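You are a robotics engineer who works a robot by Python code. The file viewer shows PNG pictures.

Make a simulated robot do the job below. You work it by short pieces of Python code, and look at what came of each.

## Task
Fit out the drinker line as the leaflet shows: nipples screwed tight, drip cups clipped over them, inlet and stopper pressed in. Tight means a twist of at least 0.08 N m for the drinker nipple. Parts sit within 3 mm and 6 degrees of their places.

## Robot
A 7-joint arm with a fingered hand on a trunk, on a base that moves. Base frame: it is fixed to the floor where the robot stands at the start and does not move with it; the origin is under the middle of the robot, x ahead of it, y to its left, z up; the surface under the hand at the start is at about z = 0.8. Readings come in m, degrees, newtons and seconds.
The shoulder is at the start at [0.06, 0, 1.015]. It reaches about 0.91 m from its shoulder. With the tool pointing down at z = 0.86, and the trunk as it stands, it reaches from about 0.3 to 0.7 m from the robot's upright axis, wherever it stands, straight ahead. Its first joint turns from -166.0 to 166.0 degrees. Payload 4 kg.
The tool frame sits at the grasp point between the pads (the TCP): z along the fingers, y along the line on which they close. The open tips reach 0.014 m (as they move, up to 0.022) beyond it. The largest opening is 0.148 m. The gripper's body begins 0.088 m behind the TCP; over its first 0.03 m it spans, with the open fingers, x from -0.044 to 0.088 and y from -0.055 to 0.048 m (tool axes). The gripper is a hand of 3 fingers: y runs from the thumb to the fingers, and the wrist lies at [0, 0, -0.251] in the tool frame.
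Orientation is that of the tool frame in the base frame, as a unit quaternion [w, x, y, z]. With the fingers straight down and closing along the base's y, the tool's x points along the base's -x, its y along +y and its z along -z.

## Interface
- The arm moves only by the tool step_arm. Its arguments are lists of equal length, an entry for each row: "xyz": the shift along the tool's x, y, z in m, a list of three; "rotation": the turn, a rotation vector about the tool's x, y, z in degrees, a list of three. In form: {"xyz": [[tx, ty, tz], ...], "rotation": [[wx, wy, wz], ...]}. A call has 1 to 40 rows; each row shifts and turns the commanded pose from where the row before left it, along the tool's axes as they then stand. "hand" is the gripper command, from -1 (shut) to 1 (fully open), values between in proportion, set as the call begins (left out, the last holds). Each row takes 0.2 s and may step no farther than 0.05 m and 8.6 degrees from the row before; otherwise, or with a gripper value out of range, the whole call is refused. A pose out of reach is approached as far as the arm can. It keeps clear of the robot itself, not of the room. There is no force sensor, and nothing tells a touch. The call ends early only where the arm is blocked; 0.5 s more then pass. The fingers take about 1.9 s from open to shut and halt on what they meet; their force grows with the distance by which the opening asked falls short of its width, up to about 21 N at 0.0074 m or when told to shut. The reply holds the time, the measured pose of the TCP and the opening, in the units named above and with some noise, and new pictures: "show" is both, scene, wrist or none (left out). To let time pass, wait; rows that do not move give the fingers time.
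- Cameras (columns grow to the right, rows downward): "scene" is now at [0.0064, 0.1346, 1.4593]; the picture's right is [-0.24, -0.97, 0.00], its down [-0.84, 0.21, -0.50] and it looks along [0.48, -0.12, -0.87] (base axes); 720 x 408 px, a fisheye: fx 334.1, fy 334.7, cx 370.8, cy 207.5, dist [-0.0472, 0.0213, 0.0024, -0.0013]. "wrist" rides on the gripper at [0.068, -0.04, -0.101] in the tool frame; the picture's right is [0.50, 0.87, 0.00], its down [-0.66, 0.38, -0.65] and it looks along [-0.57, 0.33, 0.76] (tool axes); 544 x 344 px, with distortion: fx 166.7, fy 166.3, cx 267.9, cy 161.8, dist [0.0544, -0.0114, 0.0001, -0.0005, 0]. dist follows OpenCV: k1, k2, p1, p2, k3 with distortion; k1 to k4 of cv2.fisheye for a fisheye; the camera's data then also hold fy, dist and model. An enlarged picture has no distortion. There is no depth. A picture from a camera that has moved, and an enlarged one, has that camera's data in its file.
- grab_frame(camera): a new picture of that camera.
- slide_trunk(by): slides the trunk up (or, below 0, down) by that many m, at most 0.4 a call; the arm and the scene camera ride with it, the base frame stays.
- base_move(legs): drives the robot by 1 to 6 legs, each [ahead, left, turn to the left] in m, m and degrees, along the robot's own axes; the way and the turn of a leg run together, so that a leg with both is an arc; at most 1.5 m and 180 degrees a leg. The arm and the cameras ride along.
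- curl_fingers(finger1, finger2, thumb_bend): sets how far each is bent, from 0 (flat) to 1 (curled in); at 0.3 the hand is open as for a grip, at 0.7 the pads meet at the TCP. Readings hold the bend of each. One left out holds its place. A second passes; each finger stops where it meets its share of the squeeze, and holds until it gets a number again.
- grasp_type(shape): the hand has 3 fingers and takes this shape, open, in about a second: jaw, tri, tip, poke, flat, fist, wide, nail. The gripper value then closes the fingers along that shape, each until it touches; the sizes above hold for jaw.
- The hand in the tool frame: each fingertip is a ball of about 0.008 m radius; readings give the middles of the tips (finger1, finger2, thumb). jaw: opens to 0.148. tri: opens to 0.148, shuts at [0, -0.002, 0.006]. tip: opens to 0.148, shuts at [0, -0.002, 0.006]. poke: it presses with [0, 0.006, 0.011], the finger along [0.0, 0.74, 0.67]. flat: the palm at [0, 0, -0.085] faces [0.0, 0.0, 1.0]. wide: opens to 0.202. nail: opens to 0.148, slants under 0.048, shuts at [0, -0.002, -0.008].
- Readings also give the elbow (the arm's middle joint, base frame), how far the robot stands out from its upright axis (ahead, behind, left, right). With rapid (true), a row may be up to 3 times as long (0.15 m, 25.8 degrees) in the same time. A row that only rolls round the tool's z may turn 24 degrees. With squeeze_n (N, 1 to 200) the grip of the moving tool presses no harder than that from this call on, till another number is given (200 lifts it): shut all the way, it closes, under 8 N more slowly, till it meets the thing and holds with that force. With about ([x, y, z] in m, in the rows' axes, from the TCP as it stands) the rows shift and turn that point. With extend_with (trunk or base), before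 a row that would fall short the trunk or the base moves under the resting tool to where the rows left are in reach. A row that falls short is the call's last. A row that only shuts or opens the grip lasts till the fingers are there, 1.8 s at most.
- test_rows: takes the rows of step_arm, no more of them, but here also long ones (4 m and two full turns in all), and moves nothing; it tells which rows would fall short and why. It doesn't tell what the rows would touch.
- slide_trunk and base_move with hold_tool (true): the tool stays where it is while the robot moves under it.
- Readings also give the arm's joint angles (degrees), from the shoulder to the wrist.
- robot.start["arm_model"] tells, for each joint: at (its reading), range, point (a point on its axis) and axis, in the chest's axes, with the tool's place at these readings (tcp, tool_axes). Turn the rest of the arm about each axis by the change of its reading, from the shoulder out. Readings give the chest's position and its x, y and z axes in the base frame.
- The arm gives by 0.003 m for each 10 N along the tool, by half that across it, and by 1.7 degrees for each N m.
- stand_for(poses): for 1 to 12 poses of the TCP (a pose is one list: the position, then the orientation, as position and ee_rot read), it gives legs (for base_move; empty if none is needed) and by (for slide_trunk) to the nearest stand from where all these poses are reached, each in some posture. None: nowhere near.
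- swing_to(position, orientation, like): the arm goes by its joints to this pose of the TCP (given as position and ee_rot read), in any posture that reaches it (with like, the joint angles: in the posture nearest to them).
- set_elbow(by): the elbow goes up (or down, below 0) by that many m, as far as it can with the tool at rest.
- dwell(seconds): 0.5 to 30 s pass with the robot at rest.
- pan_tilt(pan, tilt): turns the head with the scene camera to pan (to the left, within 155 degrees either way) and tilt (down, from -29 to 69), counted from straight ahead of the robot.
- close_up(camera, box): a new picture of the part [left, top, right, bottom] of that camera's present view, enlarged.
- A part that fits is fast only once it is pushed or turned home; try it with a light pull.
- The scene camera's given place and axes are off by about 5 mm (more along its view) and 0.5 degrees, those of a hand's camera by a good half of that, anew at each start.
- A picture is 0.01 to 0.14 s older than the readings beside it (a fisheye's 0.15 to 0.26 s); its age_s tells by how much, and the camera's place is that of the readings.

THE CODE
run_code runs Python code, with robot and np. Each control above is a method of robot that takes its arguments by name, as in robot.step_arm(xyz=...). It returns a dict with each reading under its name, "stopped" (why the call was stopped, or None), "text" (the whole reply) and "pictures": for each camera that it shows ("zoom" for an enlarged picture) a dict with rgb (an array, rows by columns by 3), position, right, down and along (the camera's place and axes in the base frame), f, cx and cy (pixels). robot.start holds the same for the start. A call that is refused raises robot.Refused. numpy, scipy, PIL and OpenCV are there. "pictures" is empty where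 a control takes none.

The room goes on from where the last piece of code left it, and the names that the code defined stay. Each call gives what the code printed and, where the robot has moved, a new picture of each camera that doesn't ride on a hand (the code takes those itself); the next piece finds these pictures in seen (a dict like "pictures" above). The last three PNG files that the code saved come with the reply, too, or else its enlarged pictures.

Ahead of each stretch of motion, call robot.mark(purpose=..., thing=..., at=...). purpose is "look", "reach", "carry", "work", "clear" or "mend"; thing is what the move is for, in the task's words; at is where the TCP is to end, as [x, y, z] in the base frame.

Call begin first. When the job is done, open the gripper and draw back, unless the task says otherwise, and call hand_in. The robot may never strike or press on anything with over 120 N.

Request:
begin()

```text
The code runs in /workdir/runs/start0.
clock: 0.0
position: [0.3956, -0.015, 1.1504]
ee_rot: [0.0, -0.001, 1.0, 0.0]
opening: 0.1481
shape: jaw
bend: [0.3, 0.3, 0.3]
fingertips: [[0.0712, 0.0412, 0.0062], [-0.0714, 0.0409, 0.0055], [0.0001, -0.0823, 0.0065]]
joint angles: [-15.4, -4.0, -16.7, 91.8, -1.1, 92.1, -91.3]
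elbow: [0.0754, -0.008, 1.3535]
trunk travel left (down, up): [-0.45, 0.14]
robot x, y, heading: [0.0026, -0.0021, 0.2]
stands out: [0.478, 0.285, 0.323, 0.261]
chest position: [-0.0006, 0.0003, 1.0146]
chest axes: [[1.0, 0.0, 0.0], [0.0, 1.0, -0.0001], [0.0, 0.0001, 1.0]]
head pan, tilt: [-13.9, 60.1]
at 0 s; pictures: scene
```

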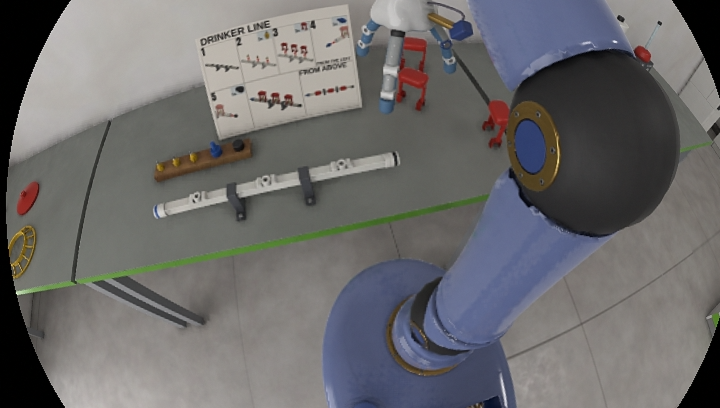

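```python
from PIL import Image
import os
print(robot.start.keys())
print(robot.start['arm_model'])
def save(p,name,scale=1):
    im=Image.fromarray(np.asarray(p['rgb']).astype(np.uint8))
    if scale!=1: im=im.resize((int(im.width*scale),int(im.height*scale)),Image.LANCZOS)
    im.save(name)
def cu(cam,box,name):
    r=robot.close_up(camera=cam,box=box)
    p=r['pictures']['zoom']
    save(p,name)
    print(name,{k:v for k,v in p.items() if k!='rgb'},p['rgb'].shape)
    return p
z1=cu('scene',[190,0,370,140],'leaf.png')
z2=cu('scene',[140,120,290,230],'rack.png')
z3=cu('scene',[260,120,410,230],'pipeR.png')
```

```text
dict_keys(['stopped', 'text', 'clock', 'position', 'ee_rot', 'opening', 'shape', 'bend', 'fingertips', 'joint angles', 'elbow', 'trunk travel left (down, up)', 'robot x, y, heading', 'stands out', 'chest position', 'chest axes', 'head pan, tilt', 'pictures', 'arm_model'])
{'at': [-15.36, -3.98, -16.68, 91.76, -1.14, 92.06, -91.33], 'range': [[-164.0, 164.0], [-84.0, 118.0], [-147.0, 147.0], [2.0, 147.0], [-164.0, 164.0], [-115.0, 115.0], [-172.0, 172.0]], 'point': [[0.06, -0.0001, -0.1617], [0.06, -0.0001, 0.0002], [0.0532, -0.0019, 0.1009], [0.0738, -0.0071, 0.3384], [0.1759, -0.0102, 0.3786], [0.3956, -0.0153, 0.3865], [0.3956, -0.0153, 0.3165]], 'axis': [[0.0, 0.0001, -1.0], [-0.2649, 0.9643, 0.0001], [-0.067, -0.0185, 0.9976], [0.0224, 0.9995, 0.02], [0.9991, -0.0231, 0.036], [0.0231, 0.9997, 0.0002], [0.0, 0.0002, -1.0]], 'slides': [False, False, False, False, False, False, False], 'tcp': [0.3956, -0.0153, 0.1358], 'tool_axes': [[-1.0, 0.0, 0.0], [0.0, 1.0, 0.0002], [0.0, 0.0002, -1.0]]}
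leaf.png {'position': array([0.0064, 0.1346, 1.4593]), 'right': array([-2.402e-01, -9.707e-01,  1.000e-04]), 'down': array([-0.8412,  0.2081, -0.4991]), 'along': array([ 0.4844, -0.1199, -0.8666]), 'f': 981.4, 'cx': 722.0, 'cy': 874.0, 'age_s': 0.184} (720, 720, 3)
rack.png {'position': array([0.0064, 0.1346, 1.4593]), 'right': array([-2.402e-01, -9.707e-01,  1.000e-04]), 'down': array([-0.8412,  0.2081, -0.4991]), 'along': array([ 0.4844, -0.1199, -0.8666]), 'f': 1144.6, 'cx': 1003.7, 'cy': 502.5, 'age_s': 0.184} (720, 720, 3)
pipeR.png {'position': array([0.0064, 0.1346, 1.4593]), 'right': array([-2.402e-01, -9.707e-01,  1.000e-04]), 'down': array([-0.8412,  0.2081, -0.4991]), 'along': array([ 0.4844, -0.1199, -0.8666]), 'f': 1508.9, 'cx': 537.2, 'cy': 518.7, 'age_s': 0.184} (720, 720, 3)
at 0 s; pictures: leaf.png, rack.png, pipeR.png
```

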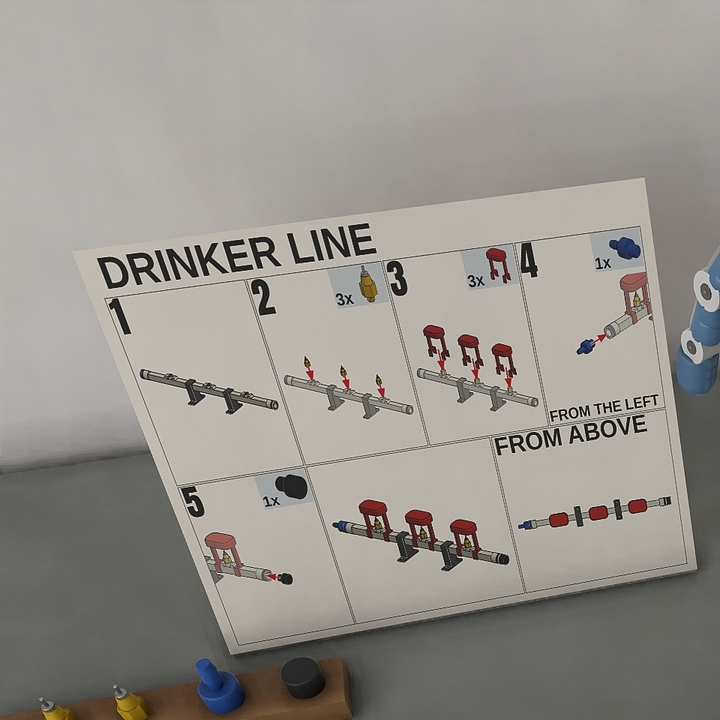

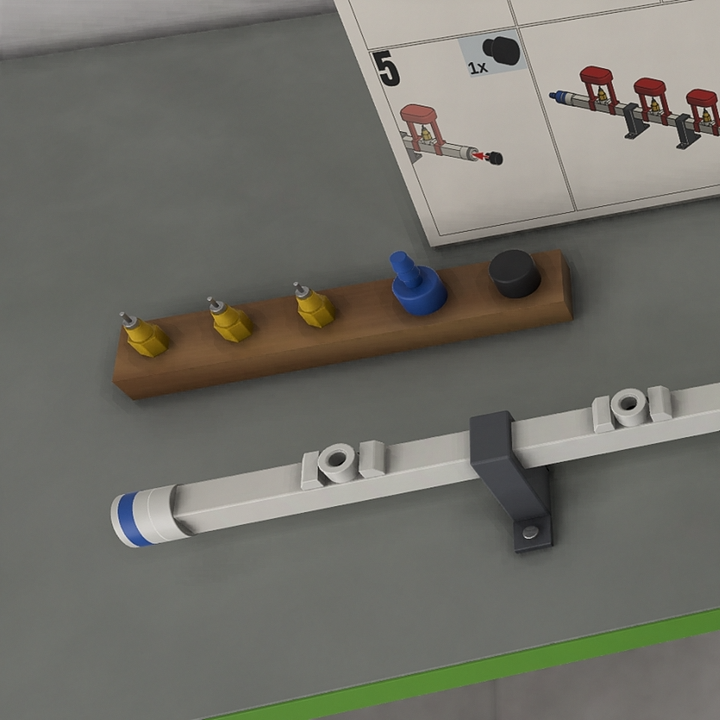

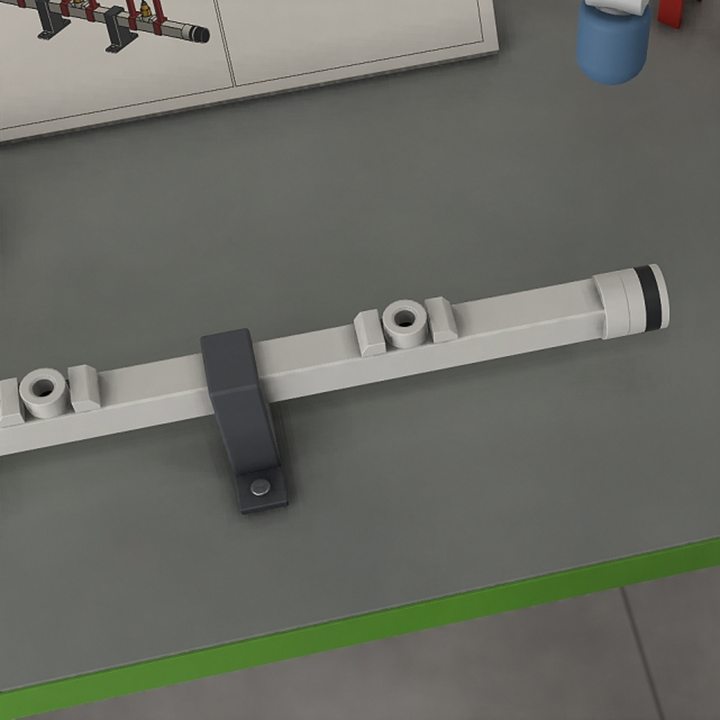

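```python
a=cu('scene',[230,20,320,80],'leaf2.png')
a=cu('scene',[300,10,360,70],'leaf4.png')
a=cu('scene',[245,75,310,125],'leaf6.png')
```

```text
leaf2.png {'position': array([0.0064, 0.1346, 1.4593]), 'right': array([-2.402e-01, -9.707e-01,  1.000e-04]), 'down': array([-0.8412,  0.2081, -0.4991]), 'along': array([ 0.4844, -0.1199, -0.8666]), 'f': 2009.4, 'cx': 1046.7, 'cy': 1464.6, 'age_s': 0.184} (720, 720, 3)
leaf4.png {'position': array([0.0064, 0.1346, 1.4593]), 'right': array([-2.402e-01, -9.707e-01,  1.000e-04]), 'down': array([-0.8412,  0.2081, -0.4991]), 'along': array([ 0.4844, -0.1199, -0.8666]), 'f': 2685.9, 'cx': 742.1, 'cy': 1885.1, 'age_s': 0.184} (720, 720, 3)
leaf6.png {'position': array([0.0064, 0.1346, 1.4593]), 'right': array([-2.402e-01, -9.707e-01,  1.000e-04]), 'down': array([-0.8412,  0.2081, -0.4991]), 'along': array([ 0.4844, -0.1199, -0.8666]), 'f': 2685.9, 'cx': 1184.3, 'cy': 1303.7, 'age_s': 0.184} (720, 720, 3)
at 0 s; pictures: leaf2.png, leaf4.png, leaf6.png
```

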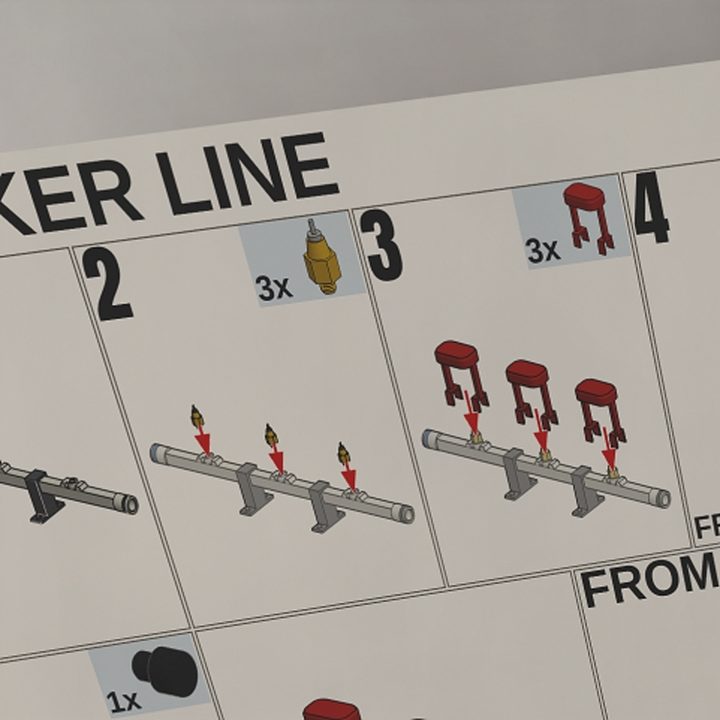

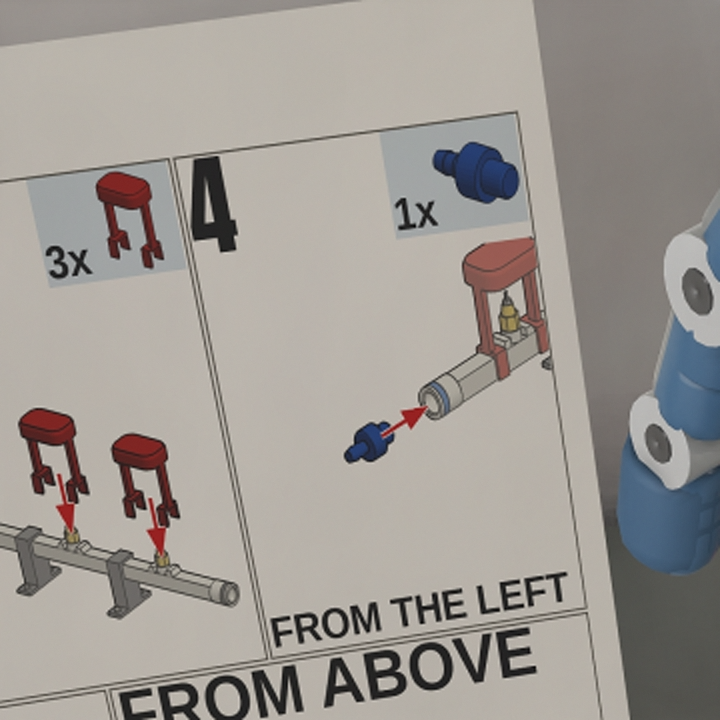

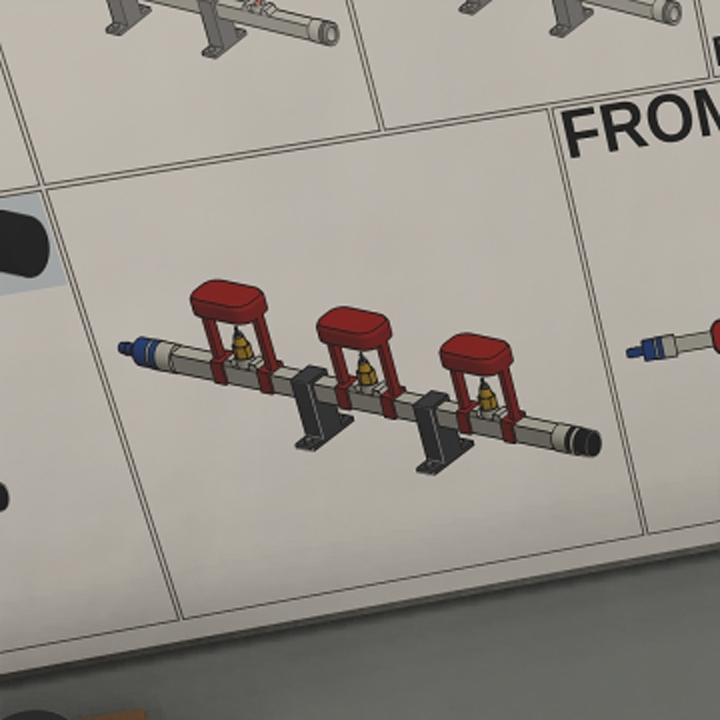

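```python
zc=cu('scene',[375,25,465,115],'cups.png')
zc2=cu('scene',[465,85,535,155],'cup3.png')
w=robot.grab_frame(camera='wrist')['pictures']['wrist']
print({k:v for k,v in w.items() if k!='rgb'})
save(w,'w.png',2)
```

```text
cups.png {'position': array([0.0064, 0.1346, 1.4593]), 'right': array([-2.402e-01, -9.707e-01,  1.000e-04]), 'down': array([-0.8412,  0.2081, -0.4991]), 'along': array([ 0.4844, -0.1199, -0.8666]), 'f': 2034.8, 'cx': 10.8, 'cy': 1298.9, 'age_s': 0.184} (720, 720, 3)
cup3.png {'position': array([0.0064, 0.1346, 1.4593]), 'right': array([-2.402e-01, -9.707e-01,  1.000e-04]), 'down': array([-0.8412,  0.2081, -0.4991]), 'along': array([ 0.4844, -0.1199, -0.8666]), 'f': 2558.0, 'cx': -751.0, 'cy': 1117.0, 'age_s': 0.184} (720, 720, 3)
{'position': array([ 0.328 , -0.056 ,  1.2526]), 'right': array([-5.005e-01,  8.657e-01,  2.000e-04]), 'down': array([0.6554, 0.3789, 0.6533]), 'along': array([ 0.5656,  0.3271, -0.757 ]), 'f': 166.7, 'cx': 267.9, 'cy': 161.8, 'fy': 166.3, 'dist': array([ 0.0544, -0.0114,  0.0001, -0.0005,  0.    ]), 'model': 'radial', 'age_s': 0.043}
at 0 s; pictures: cups.png, cup3.png, w.png
```

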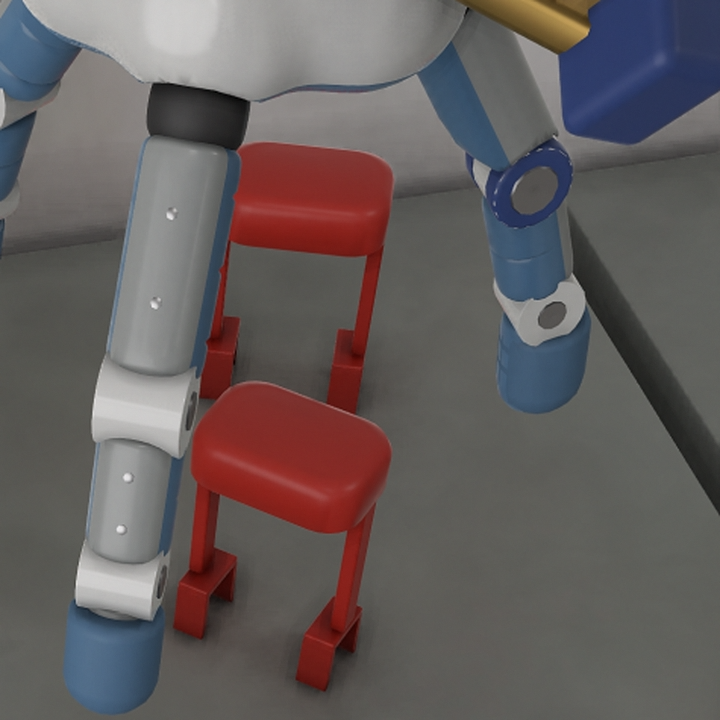

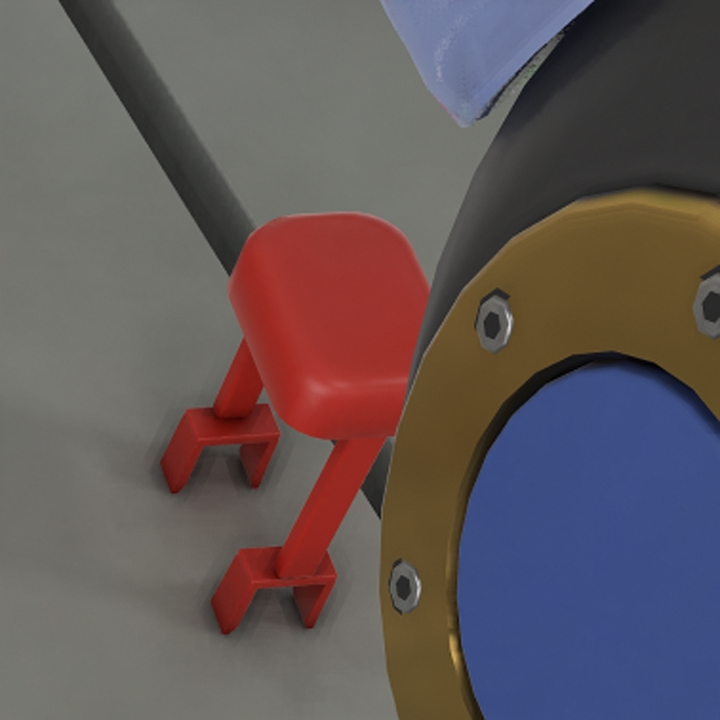

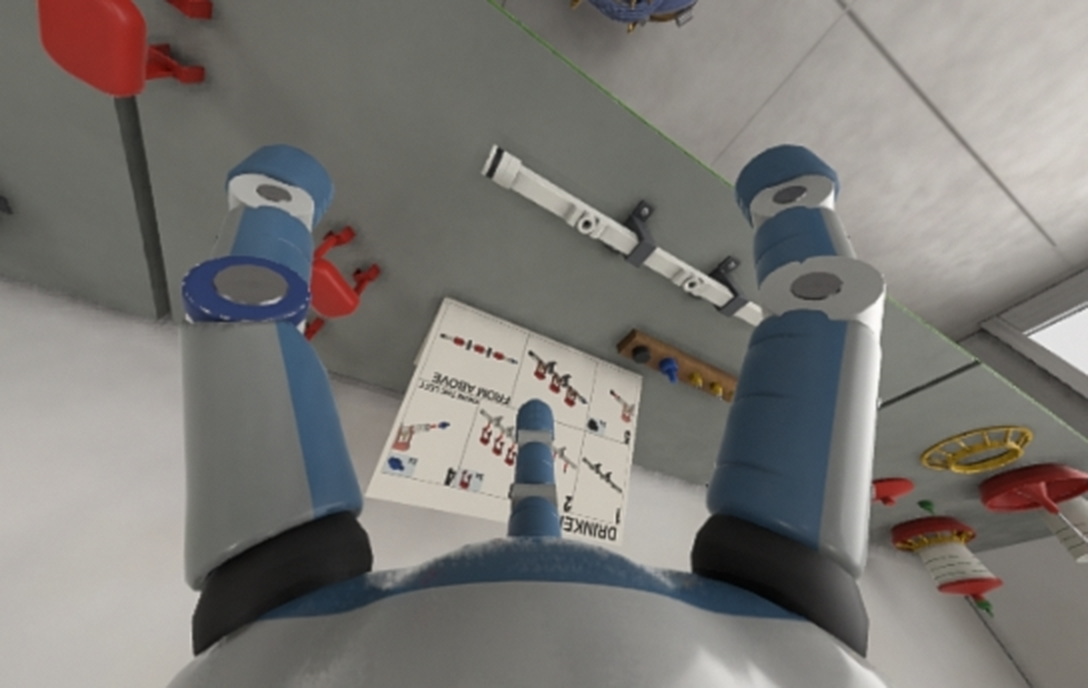

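```python
from scipy.spatial.transform import Rotation as Rot
import cv2
def ray(p,u,v):
    x=(u-p['cx'])/p['f']; y=(v-p['cy'])/p.get('fy',p['f'])
    if 'dist' in p:
        K=np.array([[p['f'],0,p['cx']],[0,p.get('fy',p['f']),p['cy']],[0,0,1]])
        pts=np.array([[[u,v]]],float)
        if len(p['dist'])==4: x,y=cv2.fisheye.undistortPoints(pts,K,np.array(p['dist']))[0,0]
        else: x,y=cv2.undistortPoints(pts,K,np.array(p['dist']))[0,0]
    d=x*np.array(p['right'])+y*np.array(p['down'])+np.array(p['along'])
    return np.array(p['position']),d/np.linalg.norm(d)
def proj(p,X):
    d=np.array(X,float)-p['position']
    c=np.array([d@p['right'],d@p['down'],d@p['along']])
    if 'dist' in p:
        K=np.array([[p['f'],0,p['cx']],[0,p.get('fy',p['f']),p['cy']],[0,0,1]])
        if len(p['dist'])==4: return cv2.fisheye.projectPoints(c.reshape(1,1,3),np.zeros(3),np.zeros(3),K,np.array(p['dist']))[0][0,0]
        return cv2.projectPoints(c.reshape(1,1,3),np.zeros(3),np.zeros(3),K,np.array(p['dist']))[0][0,0]
    return np.array([p['cx']+p['f']*c[0]/c[2],p['cy']+p['f']*c[1]/c[2]])
def onz(p,u,v,z):
    o,d=ray(p,u,v); return o+d*(z-o[2])/d[2]
def tri(*obs):
    A=np.zeros((3,3));b=np.zeros(3);rs=[]
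    for p,u,v in obs:
        o,d=ray(p,u,v);M=np.eye(3)-np.outer(d,d);A+=M;b+=M@o;rs.append((o,M))
    X=np.linalg.solve(A,b)
    return X,[round(float(np.linalg.norm(M@(X-o))),4) for o,M in rs]
np.set_printoptions(precision=4,suppress=True)
w1=cu('wrist',[232,62,312,132],'w1.png')
w2=cu('wrist',[305,105,385,175],'w2.png')
w3=cu('wrist',[300,150,380,210],'w3.png')
```

```text
w1.png {'position': array([ 0.328 , -0.056 ,  1.2526]), 'right': array([-0.5005,  0.8657,  0.0002]), 'down': array([0.6554, 0.3789, 0.6533]), 'along': array([ 0.5656,  0.3271, -0.757 ]), 'f': 840.0, 'cx': 251.3, 'cy': 495.4, 'age_s': 0.043} (346, 544, 3)
w2.png {'position': array([ 0.328 , -0.056 ,  1.2526]), 'right': array([-0.5005,  0.8657,  0.0002]), 'down': array([0.6554, 0.3789, 0.6533]), 'along': array([ 0.5656,  0.3271, -0.757 ]), 'f': 827.2, 'cx': -103.5, 'cy': 280.2, 'age_s': 0.043} (346, 544, 3)
w3.png {'position': array([ 0.328 , -0.056 ,  1.2526]), 'right': array([-0.5005,  0.8657,  0.0002]), 'down': array([0.6554, 0.3789, 0.6533]), 'along': array([ 0.5656,  0.3271, -0.757 ]), 'f': 964.1, 'cx': -137.8, 'cy': 68.0, 'age_s': 0.043} (346, 544, 3)
at 0 s; pictures: w1.png, w2.png, w3.png
```

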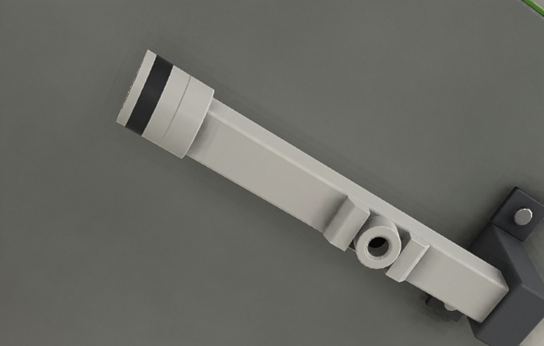

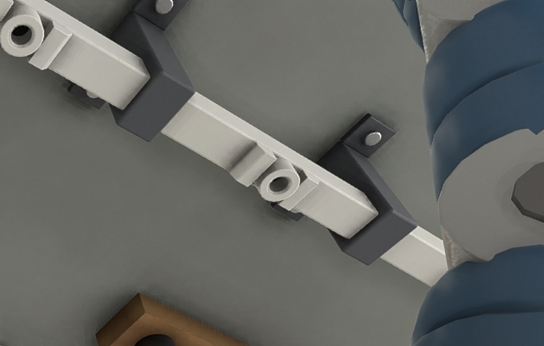

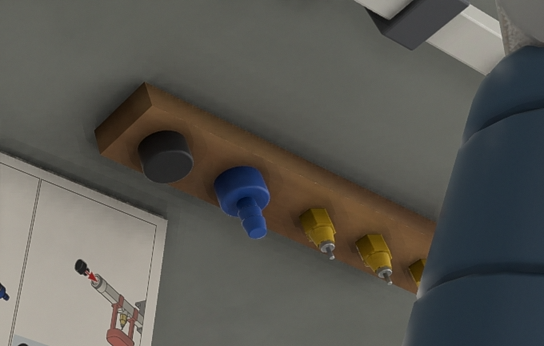

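```python
print('sock3',tri((z3,404,316),(w1,378,246)))
print('sock2',tri((z3,43,387),(w2,279,184),(z2,628,403)))
print('bolt R',tri((z3,260,487),(w1,524,216)))
print('bolt L',tri((z2,529,532),(w2,373,138)))
print('nip3 tip',tri((z2,296,284),(w3,331,258)))
print('nip2 tip',tri((z2,210,299),(w3,389,282)))
print('inlet tip',tri((z2,399,258),(w3,258,233)))
print('stopper top',tri((z2,512,267),(w3,167,165)))
print('rack corner near right top',tri((z2,570,293),(w3,152,104)))
print('rack corner near right bottom',tri((z2,573,319),(w3,146,82)))
print('sock1',onz(z2,337,459,0.88))
```

```text
sock3 (array([0.4494, 0.0853, 0.8784]), [0.0067, 0.0067])
sock2 (array([0.4508, 0.2591, 0.8786]), [0.0042, 0.0084, 0.0043])
bolt R (array([0.4178, 0.1714, 0.8049]), [0.0067, 0.0067])
bolt L (array([0.4184, 0.3442, 0.8037]), [0.0072, 0.0072])
nip3 tip (array([0.6237, 0.4779, 0.8509]), [0.0062, 0.0062])
nip2 tip (array([0.6227, 0.533 , 0.8513]), [0.0067, 0.0067])
inlet tip (array([0.6225, 0.406 , 0.8595]), [0.0058, 0.0058])
stopper top (array([0.6239, 0.3403, 0.8306]), [0.0063, 0.0063])
rack corner near right top (array([0.5919, 0.3014, 0.8264]), [0.0079, 0.0079])
rack corner near right bottom (array([0.5964, 0.3094, 0.7959]), [0.0069, 0.0069])
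sock1 [0.4549 0.4336 0.88  ]
at 0 s; pictures: none, as the robot has not moved
```

```python
s0=robot.start['pictures']['scene']
for u,v in [(210,717),(719,610)]: print('edge',onz(z2,u,v,0.80))
for u,v in [(0,693),(719,538)]: print('edge',onz(z3,u,v,0.80))
print('leg foot',onz(s0,205,322,0.0),onz(s0,187,325,0))
print('base',onz(s0,400,260,0.25),onz(s0,323,350,0.25))
print('leaflet bottom',onz(z1,232,654,0.8),onz(z1,696,571,0.8))
print('cupA feet',[onz(zc,u,v,0.8) for u,v in [(176,628),(203,638),(297,678),(325,690),(355,650),(234,598)]])
print('cupB feet',[onz(zc,u,v,0.8) for u,v in [(214,398),(355,410)]])
print('cupC feet',[onz(zc2,u,v,0.8) for u,v in [(173,492),(256,488),(226,633),(311,628)]])
print('pipe L end',onz(z2,120,520,0.86),' R end',onz(z3,664,296,0.86))
qd=[0,0,1,0]
print(robot.stand_for(poses=[[0.62,0.59,0.835]+qd,[0.62,0.59,0.95]+qd,[0.45,0.085,0.89]+qd,[0.45,0.43,0.89]+qd]))
```

```text
edge [0.3451 0.5412 0.8   ]
edge [0.3421 0.2364 0.8   ]
edge [0.3436 0.3127 0.8   ]
edge [ 0.3423 -0.0423  0.8   ]
leg foot [0.4012 0.8517 0.    ] [0.398  0.9579 0.    ]
base [ 0.4277 -0.0863  0.25  ] [0.1535 0.2743 0.25  ]
leaflet bottom [0.699  0.4125 0.8   ] [ 0.7008 -0.012   0.8   ]
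cupA feet [array([ 0.7035, -0.1165,  0.8   ]), array([ 0.6942, -0.1267,  0.8   ]), array([ 0.6592, -0.1607,  0.8   ]), array([ 0.649 , -0.1706,  0.8   ]), array([ 0.67 , -0.192,  0.8  ]), array([ 0.7161, -0.1483,  0.8   ])]
cupB feet [array([ 0.8569, -0.1809,  0.8   ]), array([ 0.8311, -0.2466,  0.8   ])]
cupC feet [array([ 0.5405, -0.327 ,  0.8   ]), array([ 0.5353, -0.3557,  0.8   ]), array([ 0.4776, -0.318 ,  0.8   ]), array([ 0.4728, -0.3465,  0.8   ])]
pipe L end [0.4567 0.5683 0.86  ]  R end [ 0.4511 -0.0409  0.86  ]
{'stopped': None, 'text': 'legs: [[0.15, 0.3, 0.0]]\nby: 0.1', 'legs': [[0.15, 0.3, 0.0]], 'by': 0.1, 'pictures': {}}
at 0 s; pictures: scene
```

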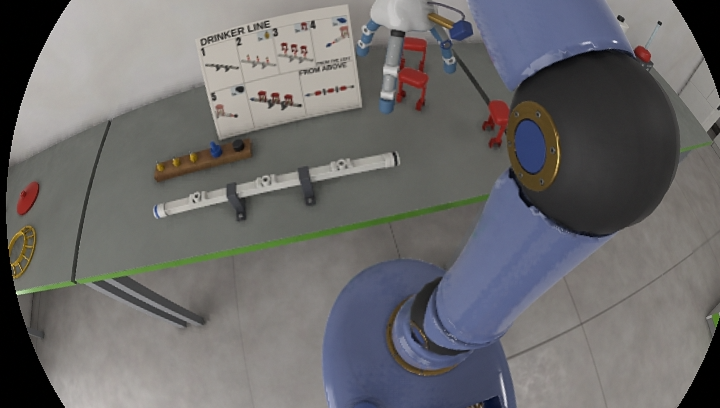

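```python
zn=cu('scene',[150,130,210,190],'n.png')
zi=cu('scene',[200,125,260,185],'i.png')
zh=cu('scene',[345,0,485,125],'h.png')
```

```text
n.png {'position': array([0.0064, 0.1346, 1.4593]), 'right': array([-0.2402, -0.9707,  0.0001]), 'down': array([-0.8412,  0.2081, -0.4991]), 'along': array([ 0.4844, -0.1199, -0.8666]), 'f': 2502.4, 'cx': 2043.6, 'cy': 789.8, 'age_s': 0.184} (720, 720, 3)
i.png {'position': array([0.0064, 0.1346, 1.4593]), 'right': array([-0.2402, -0.9707,  0.0001]), 'down': array([-0.8412,  0.2081, -0.4991]), 'along': array([ 0.4844, -0.1199, -0.8666]), 'f': 2685.9, 'cx': 1609.7, 'cy': 832.1, 'age_s': 0.184} (720, 720, 3)
h.png {'position': array([0.0064, 0.1346, 1.4593]), 'right': array([-0.2402, -0.9707,  0.0001]), 'down': array([-0.8412,  0.2081, -0.4991]), 'along': array([ 0.4844, -0.1199, -0.8666]), 'f': 1391.7, 'cx': 128.0, 'cy': 1071.8, 'age_s': 0.184} (720, 720, 3)
at 0 s; pictures: n.png, i.png, h.png
```

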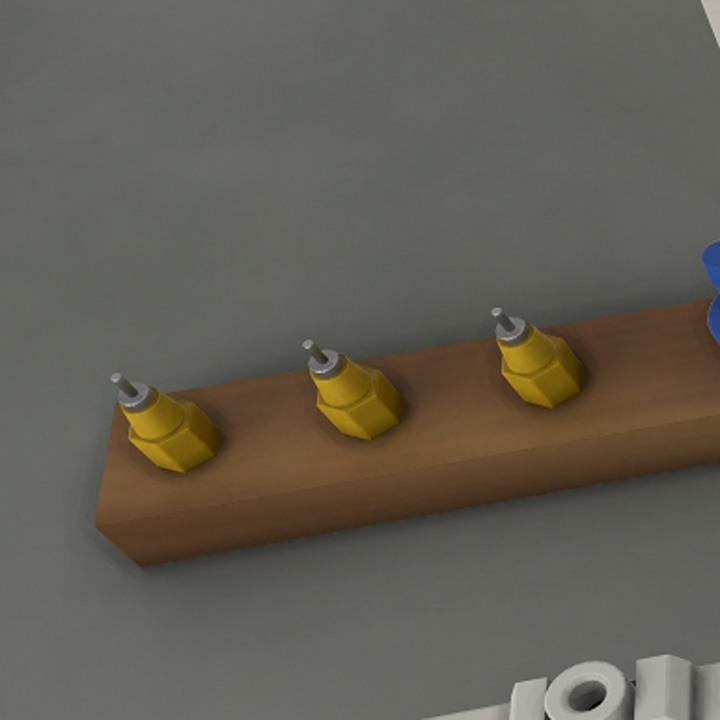

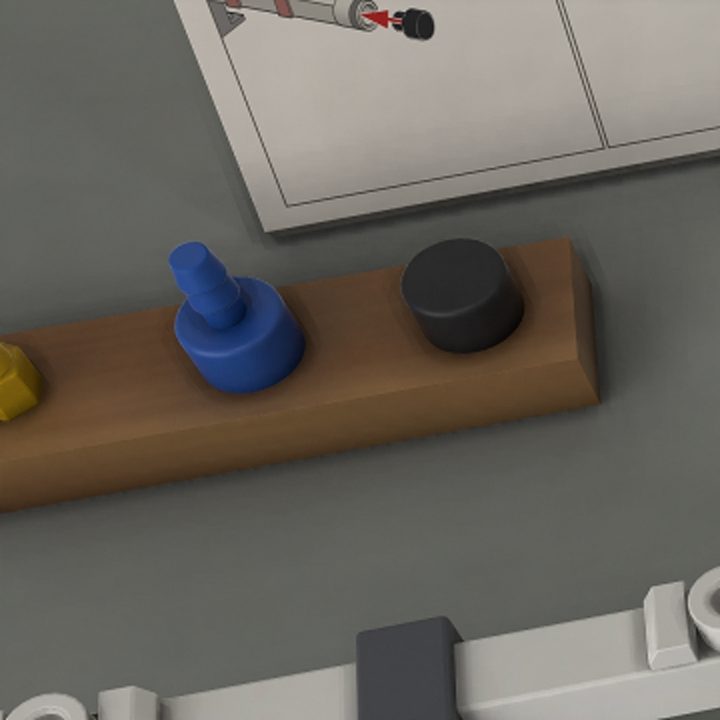

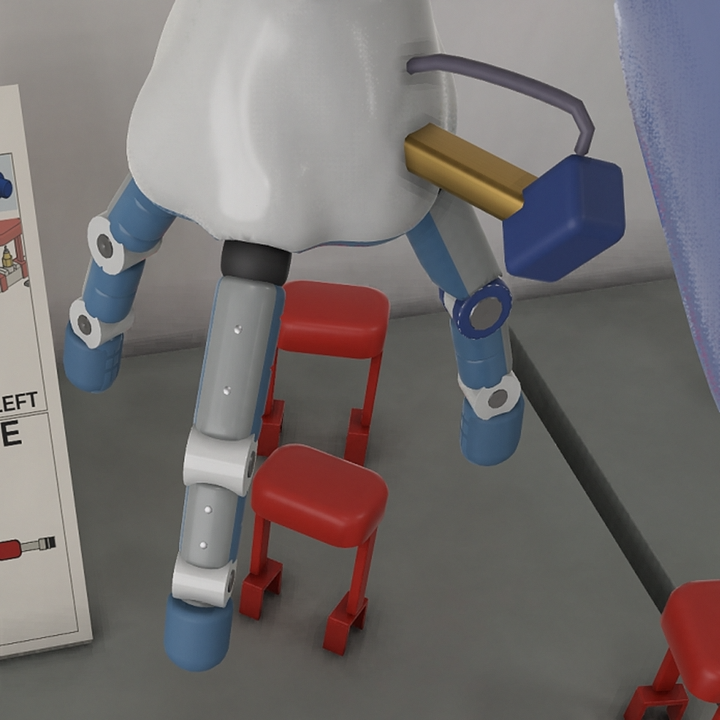

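```python
for i in range(4):
    r=robot.grab_frame(camera='wrist'); p=r['pictures']['wrist']
    print(r.keys() if i==0 else '',p['position'],p['along'],r.get('position'),r.get('ee_rot'))
for i in range(3):
    r=robot.grab_frame(camera='scene'); p=r['pictures']['scene']
    print(p['position'],p['along'])
print(r['text'])
```

```text
dict_keys(['stopped', 'text', 'taken', 'pictures']) [ 0.328  -0.056   1.2526] [ 0.5656  0.3271 -0.757 ] None None
 [ 0.328  -0.056   1.2526] [ 0.5656  0.3271 -0.757 ] None None
 [ 0.328  -0.056   1.2526] [ 0.5656  0.3271 -0.757 ] None None
 [ 0.328  -0.056   1.2526] [ 0.5656  0.3271 -0.757 ] None None
[0.0064 0.1346 1.4593] [ 0.4844 -0.1199 -0.8666]
[0.0064 0.1346 1.4593] [ 0.4844 -0.1199 -0.8666]
[0.0064 0.1346 1.4593] [ 0.4844 -0.1199 -0.8666]
taken
at 0 s; pictures: none, as the robot has not moved
```

```python
from PIL import ImageDraw
F={'s1':np.array([0.455,0.4336,0.879]),'s2':np.array([0.4508,0.2591,0.8786]),'s3':np.array([0.4494,0.0853,0.8784]),
   'bR':np.array([0.4178,0.1714,0.804]),'bL':np.array([0.4184,0.3442,0.804]),
   'n3':np.array([0.6237,0.4779,0.851]),'n2':np.array([0.6227,0.533,0.851]),'n1':np.array([0.622,0.588,0.851]),
   'it':np.array([0.6225,0.406,0.8595]),'st':np.array([0.6239,0.3403,0.8306])}
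def frame(cam): return robot.grab_frame(camera=cam)['pictures'][cam]
def zoom_at(cam,X,half,base=None):
    base=base or frame(cam)
    u,v=proj(base,X); H,W=base['rgb'].shape[:2]
    hx=half; hy=half if cam=='scene' else half*0.63
    box=[max(0,u-hx),max(0,v-hy),min(W,u+hx),min(H,v+hy)]
    if box[2]-box[0]<6 or box[3]-box[1]<6: return None
    return robot.close_up(camera=cam,box=[int(round(b)) for b in box])['pictures']['zoom']
def virt(p,X,size_m,n=360,up=None):
    # resample picture p to a pinhole looking straight at X, size_m wide
    o=np.array(p['position']); a=np.array(X)-o; dist=np.linalg.norm(a); a/=dist
    dn=np.array(p['down']) if up is None else -np.array(up,float)
    r=np.cross(dn,a); r/=np.linalg.norm(r); d=np.cross(a,r)
    f=n*dist/size_m; c=(n-1)/2
    Rp=np.array([p['right'],p['down'],p['along']]); Rv=np.array([r,d,a])
    Kp=np.array([[p['f'],0,p['cx']],[0,p['f'],p['cy']],[0,0,1]]); Kv=np.array([[f,0,c],[0,f,c],[0,0,1]])
    Hm=Kp@Rp@Rv.T@np.linalg.inv(Kv)
    img=cv2.warpPerspective(np.ascontiguousarray(p['rgb']).astype(np.uint8),Hm,(n,n),flags=cv2.INTER_CUBIC|cv2.WARP_INVERSE_MAP)
    return dict(rgb=img,position=o,right=r,down=d,along=a,f=f,cx=c,cy=c,src={k:v for k,v in p.items() if k!='rgb'})
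def montage(ps,name,labels=None,cols=3,grid=True):
    n=ps[0]['rgb'].shape[0]; rows=(len(ps)+cols-1)//cols
    M=Image.new('RGB',(n*min(cols,len(ps)),n*rows))
    for i,p in enumerate(ps):
        im=Image.fromarray(p['rgb']); d=ImageDraw.Draw(im)
        if grid:
            for t in range(0,n,20):
                L=8 if t%100 else 16
                d.line([t,0,t,L],fill=(0,255,0)); d.line([0,t,L,t],fill=(0,255,0))
        if labels: d.text((22,18),labels[i],fill=(255,255,0))
        M.paste(im,((i%cols)*n,(i//cols)*n))
    M.save(name)
V={}
def snap(tag,cam,names,size=0.05,n=300,half=None):
    base=frame(cam); out=[];lab=[]
    for k in names:
        if (F[k]-base['position'])@base['along']<0.02: continue
        dist=np.linalg.norm(F[k]-base['position'])
        z=zoom_at(cam,F[k],half or (30 if cam=='scene' else max(35,size/dist*200)),base)
        if z is None: continue
        v=virt(z,F[k],size,n); v['cam']=cam; V[(tag,k)]=v; out.append(v); lab.append(tag+' '+k)
    montage(out,f'snap_{cam}.png',lab,cols=4)
snap('S0','scene',list(F))
snap('W0','wrist',['s2','s3','bR','bL','n3','n2','it','st'])
```

```text
at 0 s; pictures: snap_scene.png, snap_wrist.png
```

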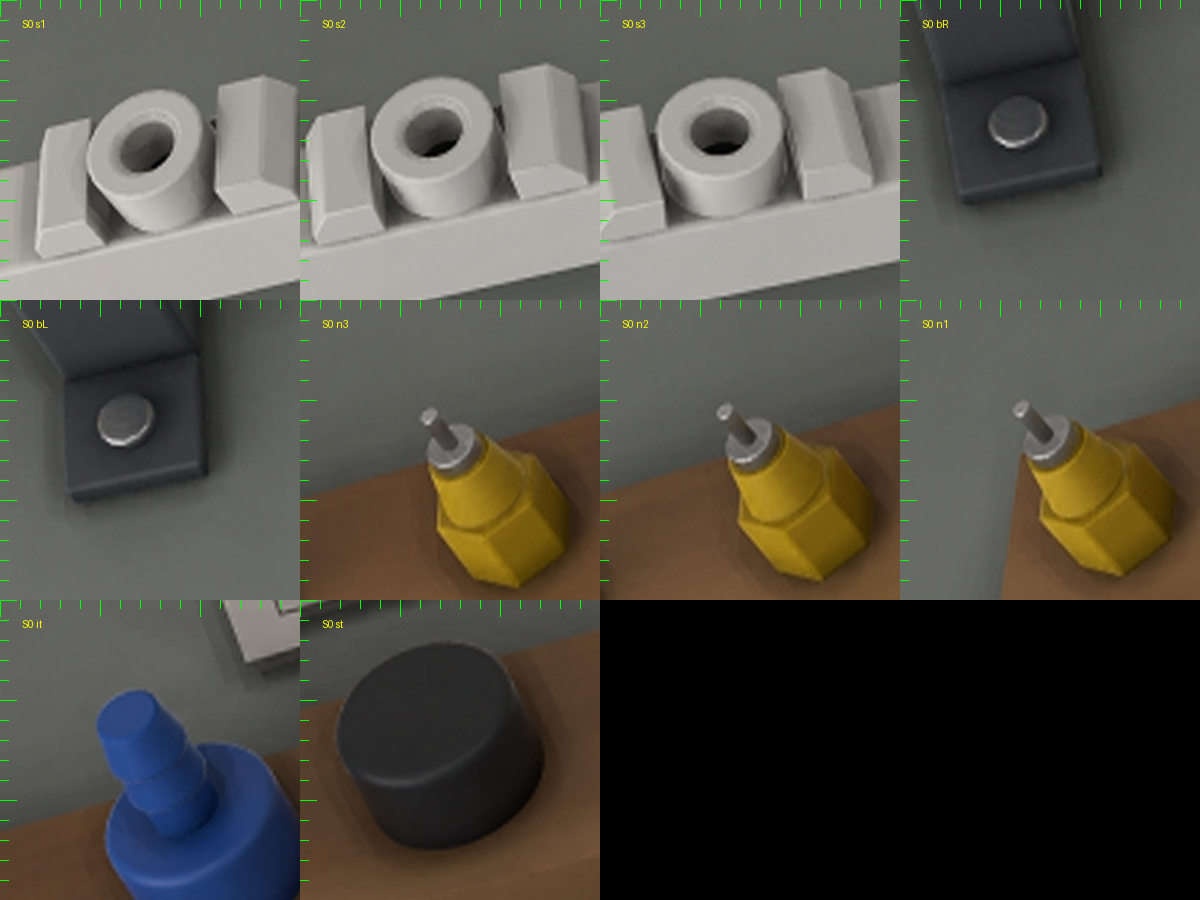

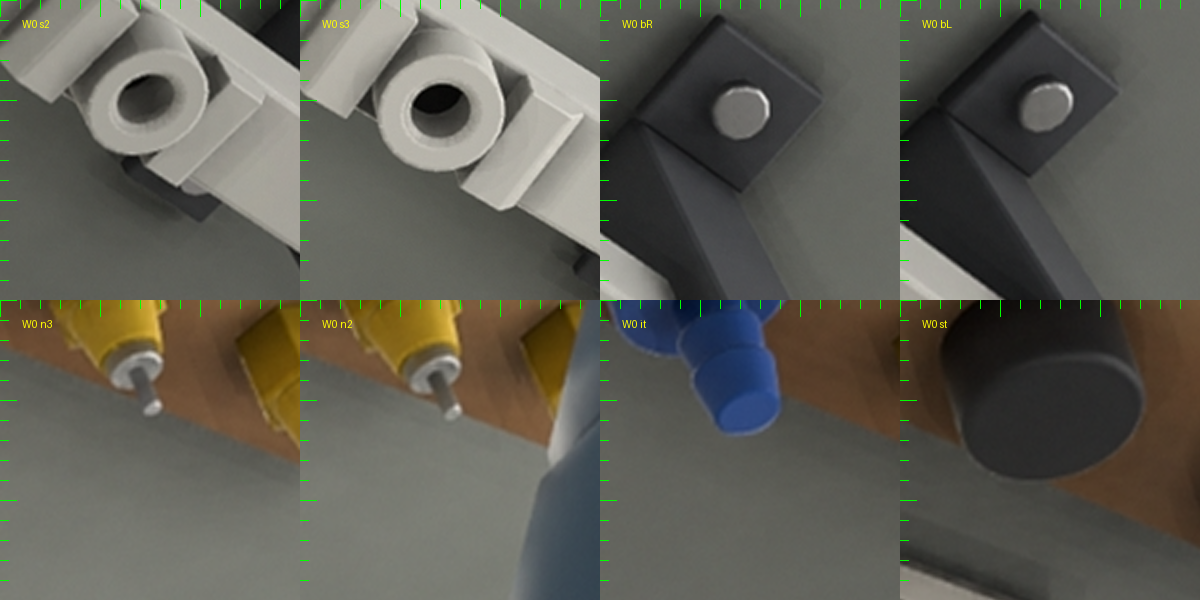

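```python
OBS=[]
def obs(tag,d,n=300):
    for k,(u,v) in d.items():
        p=V[(tag,k)]; o,dr=ray(p,u%n,v%n); s=p['src']
        Rc=np.array([s['right'],s['down'],s['along']]).T
        OBS.append(dict(tag=tag,cam=p['cam'],k=k,o=o,R=Rc,d=np.linalg.solve(Rc,dr)))
obs('S0',dict(s1=(146,146),s2=(433,132),s3=(720,130),bR=(1018,119),bL=(126,418),n3=(429,415),n2=(725,411),n1=(1021,409),it=(126,716),st=(423,712)))
obs('W0',dict(s2=(145,101),s3=(440,109),bR=(740,114),bL=(1044,108),n3=(153,409),n2=(453,412),it=(749,412),st=(1052,416)))
LOG=[]
def rep(r):
    global last
    last=r; LOG.append({k:v for k,v in r.items() if k not in('pictures','text')})
    print('t',r['clock'],'stop',r['stopped'],'pos',r['position'],'q',r['ee_rot'],'open',r['opening'],'j',r['joint angles'])
    return r
robot.mark(purpose='reach',thing='drinker nipple',at=[0.43,0.405,1.15])
r=rep(robot.base_move(legs=[[0.04,0.42,0]]))
print(r['text'])
```

```text
t 3.0 stop None pos [0.4345, 0.4009, 1.1509] q [0.0, 0.0, 1.0, 0.0] open 0.1481 j [-15.4, -4.0, -16.7, 91.8, -1.2, 92.1, -91.3]
clock: 3.0
position: [0.4345, 0.4009, 1.1509]
ee_rot: [0.0, 0.0, 1.0, 0.0]
opening: 0.1481
shape: jaw
bend: [0.3, 0.3, 0.3]
fingertips: [[0.0712, 0.0412, 0.0062], [-0.0714, 0.0409, 0.0055], [0.0001, -0.0823, 0.0065]]
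joint angles: [-15.4, -4.0, -16.7, 91.8, -1.2, 92.1, -91.3]
elbow: [0.1149, 0.4086, 1.3509]
trunk travel left (down, up): [-0.45, 0.14]
robot x, y, heading: [0.0438, 0.4185, 0.1]
stands out: [0.478, 0.304, 0.322, 0.293]
chest position: [0.0399, 0.4169, 1.0146]
chest axes: [[1.0, -0.0008, 0.0003], [0.0008, 1.0, 0.0003], [-0.0003, -0.0003, 1.0]]
head pan, tilt: [-13.9, 60.1]
at 3 s; pictures: scene
```

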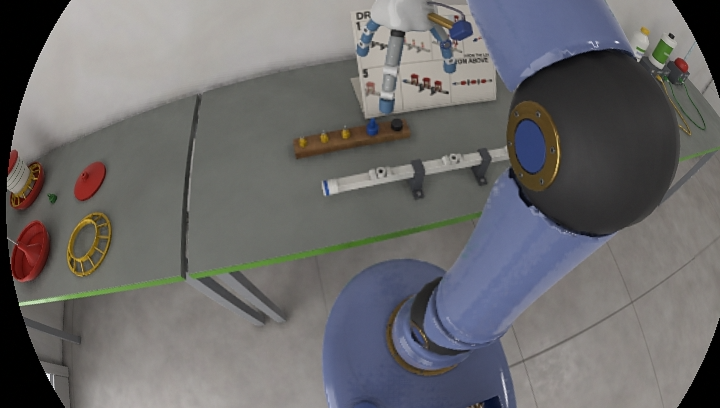

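```python
snap('S1','scene',['s1','s2','bR','bL','n3','n2','n1','it','st'])
snap('W1','wrist',list(F))
save(frame('wrist'),'w.png',2)
```

```text
at 3 s; pictures: snap_scene.png, snap_wrist.png, w.png
```

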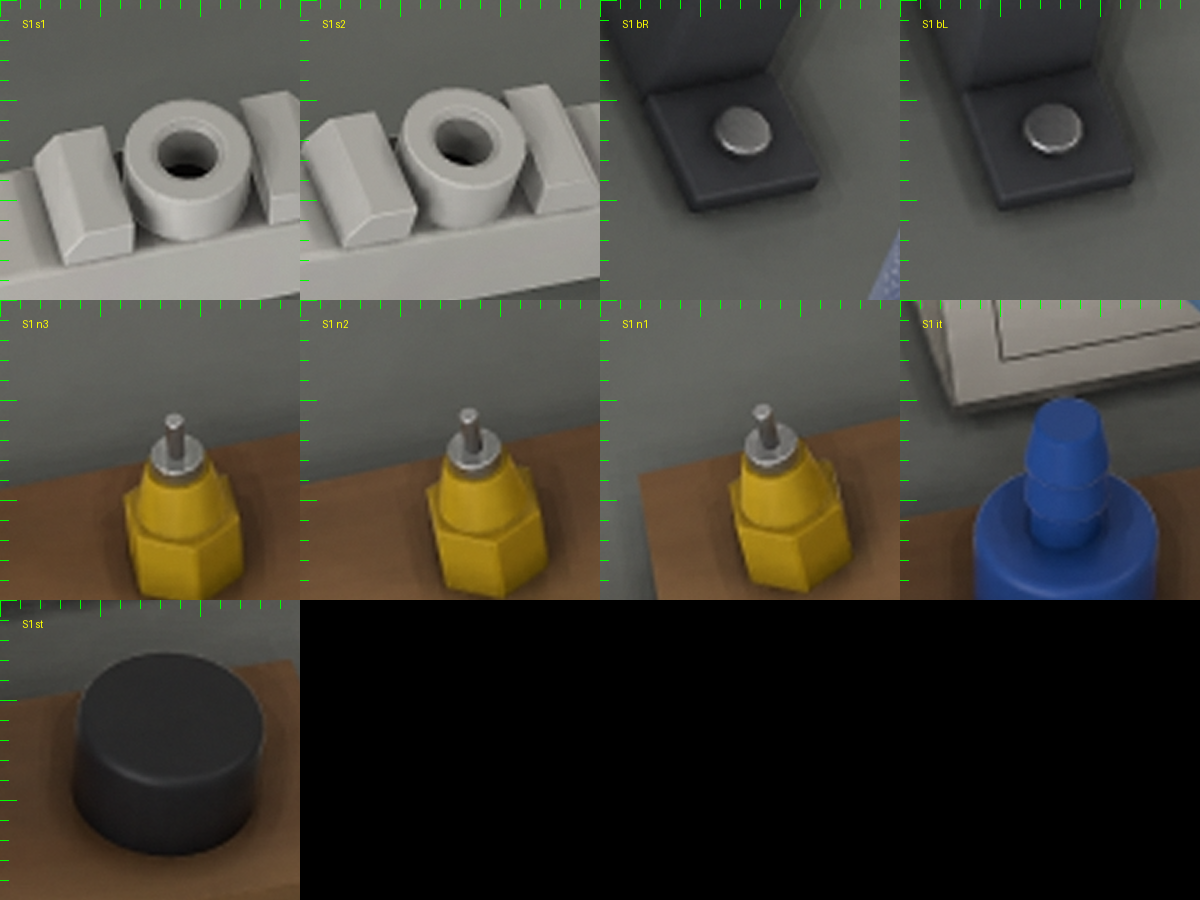

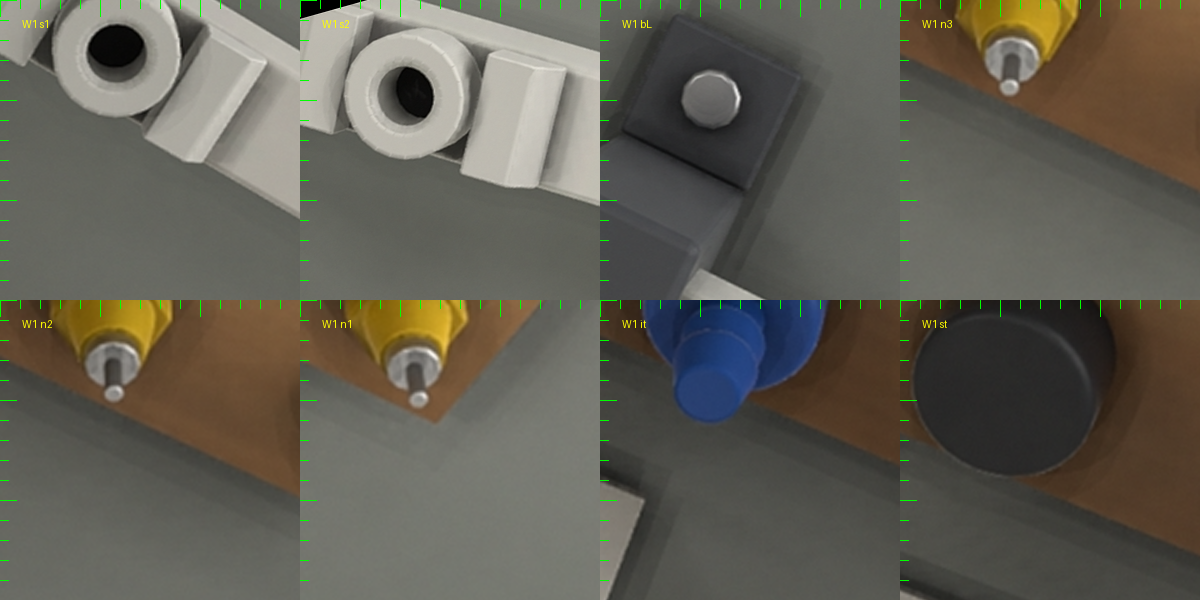

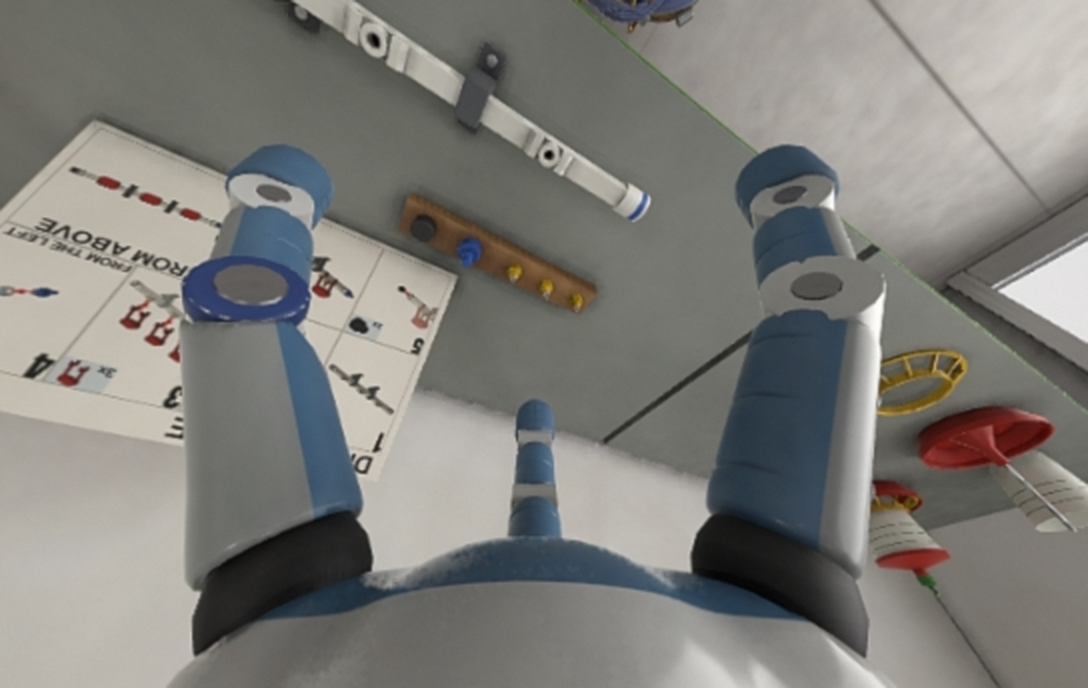

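```python
obs('S1',dict(s1=(187,152),s2=(464,141),bR=(743,129),bL=(1053,127),n3=(174,421),n2=(469,415),n1=(762,411),it=(1067,420),st=(170,718)))
obs('W1',dict(s1=(116,54),s2=(406,96),bL=(711,100),n3=(1009,87),n2=(114,394),n1=(419,399),it=(708,394),st=(1005,394)))
from scipy.optimize import least_squares
CAL={'scene':np.zeros(6),'wrist':np.zeros(6)}; VC={}
def BA(verbose=True,ps=0.0004,rs=0.0006):
    keys=sorted({o['k'] for o in OBS}); tags=sorted({o['tag'] for o in OBS})
    def unpack(x):
        c={'scene':x[:6],'wrist':x[6:12]}
        P={k:x[12+3*i:15+3*i] for i,k in enumerate(keys)}; b=12+3*len(keys)
        T={t:x[b+6*i:b+6*i+6] for i,t in enumerate(tags)}
        return c,P,T
    def res(x,raw=False):
        c,P,T=unpack(x); out=[]; rw=[]
        Rc={t:None for t in tags}
        for o in OBS:
            cc=c[o['cam']]+T[o['tag']]
            if Rc[o['tag']] is None: Rc[o['tag']]=Rot.from_rotvec(cc[3:]).as_matrix()
            org=o['o']+o['R']@cc[:3]; d=o['R']@Rc[o['tag']]@o['d']; d/=np.linalg.norm(d)
            e=P[o['k']]-org; L=e@d; e=e-L*d
            out+=list(e/(0.0001+0.0003*L)); rw.append(np.linalg.norm(e))
        if raw: return rw
        out+=list(c['scene'][:3]/np.array([0.004,0.004,0.007]))+list(c['scene'][3:]/0.007)+list(c['wrist'][:3]/np.array([0.0025,0.0025,0.004]))+list(c['wrist'][3:]/0.004)
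        for t in tags: out+=list(T[t][:3]/ps)+list(T[t][3:]/rs)
        for k in keys: out+=list((P[k]-F[k])/0.1)
        return np.array(out)
    x0=np.concatenate([CAL['scene'],CAL['wrist']]+[F[k] for k in keys]+[VC.get(t,np.zeros(6)) for t in tags])
    s=least_squares(res,x0,x_scale=0.001)
    c,P,T=unpack(s.x); cov=np.linalg.inv(s.jac.T@s.jac); sd=np.sqrt(np.diag(cov)); cs,Ps,Ts=unpack(sd)
    CAL.update(c); F.update(P); VC.update(T)
    if verbose:
        print('cost',s.cost,'n',len(OBS))
        for k in c: print(k,c[k][:3]*1000,np.degrees(c[k][3:]),'sd',cs[k][:3]*1000,np.degrees(cs[k][3:]))
        for k in keys: print(k,P[k],'sd',np.round(Ps[k]*1000,1))
        rw=res(s.x,True); print('worst',[(OBS[i]['tag'],OBS[i]['k'],round(rw[i]*1000,2)) for i in np.argsort(rw)[::-1][:5]])
        print({t:np.round(np.r_[T[t][:3]*1000,np.degrees(T[t][3:])],2).tolist() for t in tags})
BA()
```

```text
cost 6.455225794666782 n 35
scene [ 5.7032 -0.8447  4.0983] [-0.3998  0.1611 -0.263 ] sd [2.4416 2.5976 3.3781] [0.2143 0.1089 0.0837]
wrist [2.0029 1.0938 1.5056] [-0.1376 -0.0435 -0.0144] sd [2.1945 2.1949 3.3261] [0.1711 0.127  0.1059]
bL [0.4151 0.3378 0.8063] sd [3.1 2.4 3.1]
bR [0.4154 0.1678 0.8059] sd [3.1 2.4 3.1]
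it [0.6149 0.398  0.8632] sd [3.  2.4 3.3]
n1 [0.6146 0.5778 0.8556] sd [3.1 2.5 3.4]
n2 [0.6146 0.5228 0.8556] sd [3.1 2.4 3.3]
n3 [0.6147 0.4679 0.8555] sd [3.1 2.4 3.3]
s1 [0.445  0.4226 0.8805] sd [3.  2.4 3.1]
s2 [0.4453 0.2528 0.8799] sd [3.  2.4 3.1]
s3 [0.4458 0.0826 0.8787] sd [3.  2.4 3.2]
st [0.6155 0.3332 0.8364] sd [3.1 2.5 3.3]
worst [('S0', 's3', np.float64(0.29)), ('W0', 's2', np.float64(0.26)), ('W0', 'n2', np.float64(0.23)), ('S1', 's2', np.float64(0.21)), ('S1', 'n1', np.float64(0.17))]
{'S0': [0.18, 0.05, -0.06, -0.0, 0.01, 0.02], 'S1': [-0.12, -0.06, 0.08, 0.0, -0.01, -0.02], 'W0': [0.09, 0.07, 0.08, -0.01, 0.0, 0.0], 'W1': [-0.04, -0.05, -0.07, 0.0, -0.0, -0.0]}
at 3 s; pictures: none, as the robot has not moved
```

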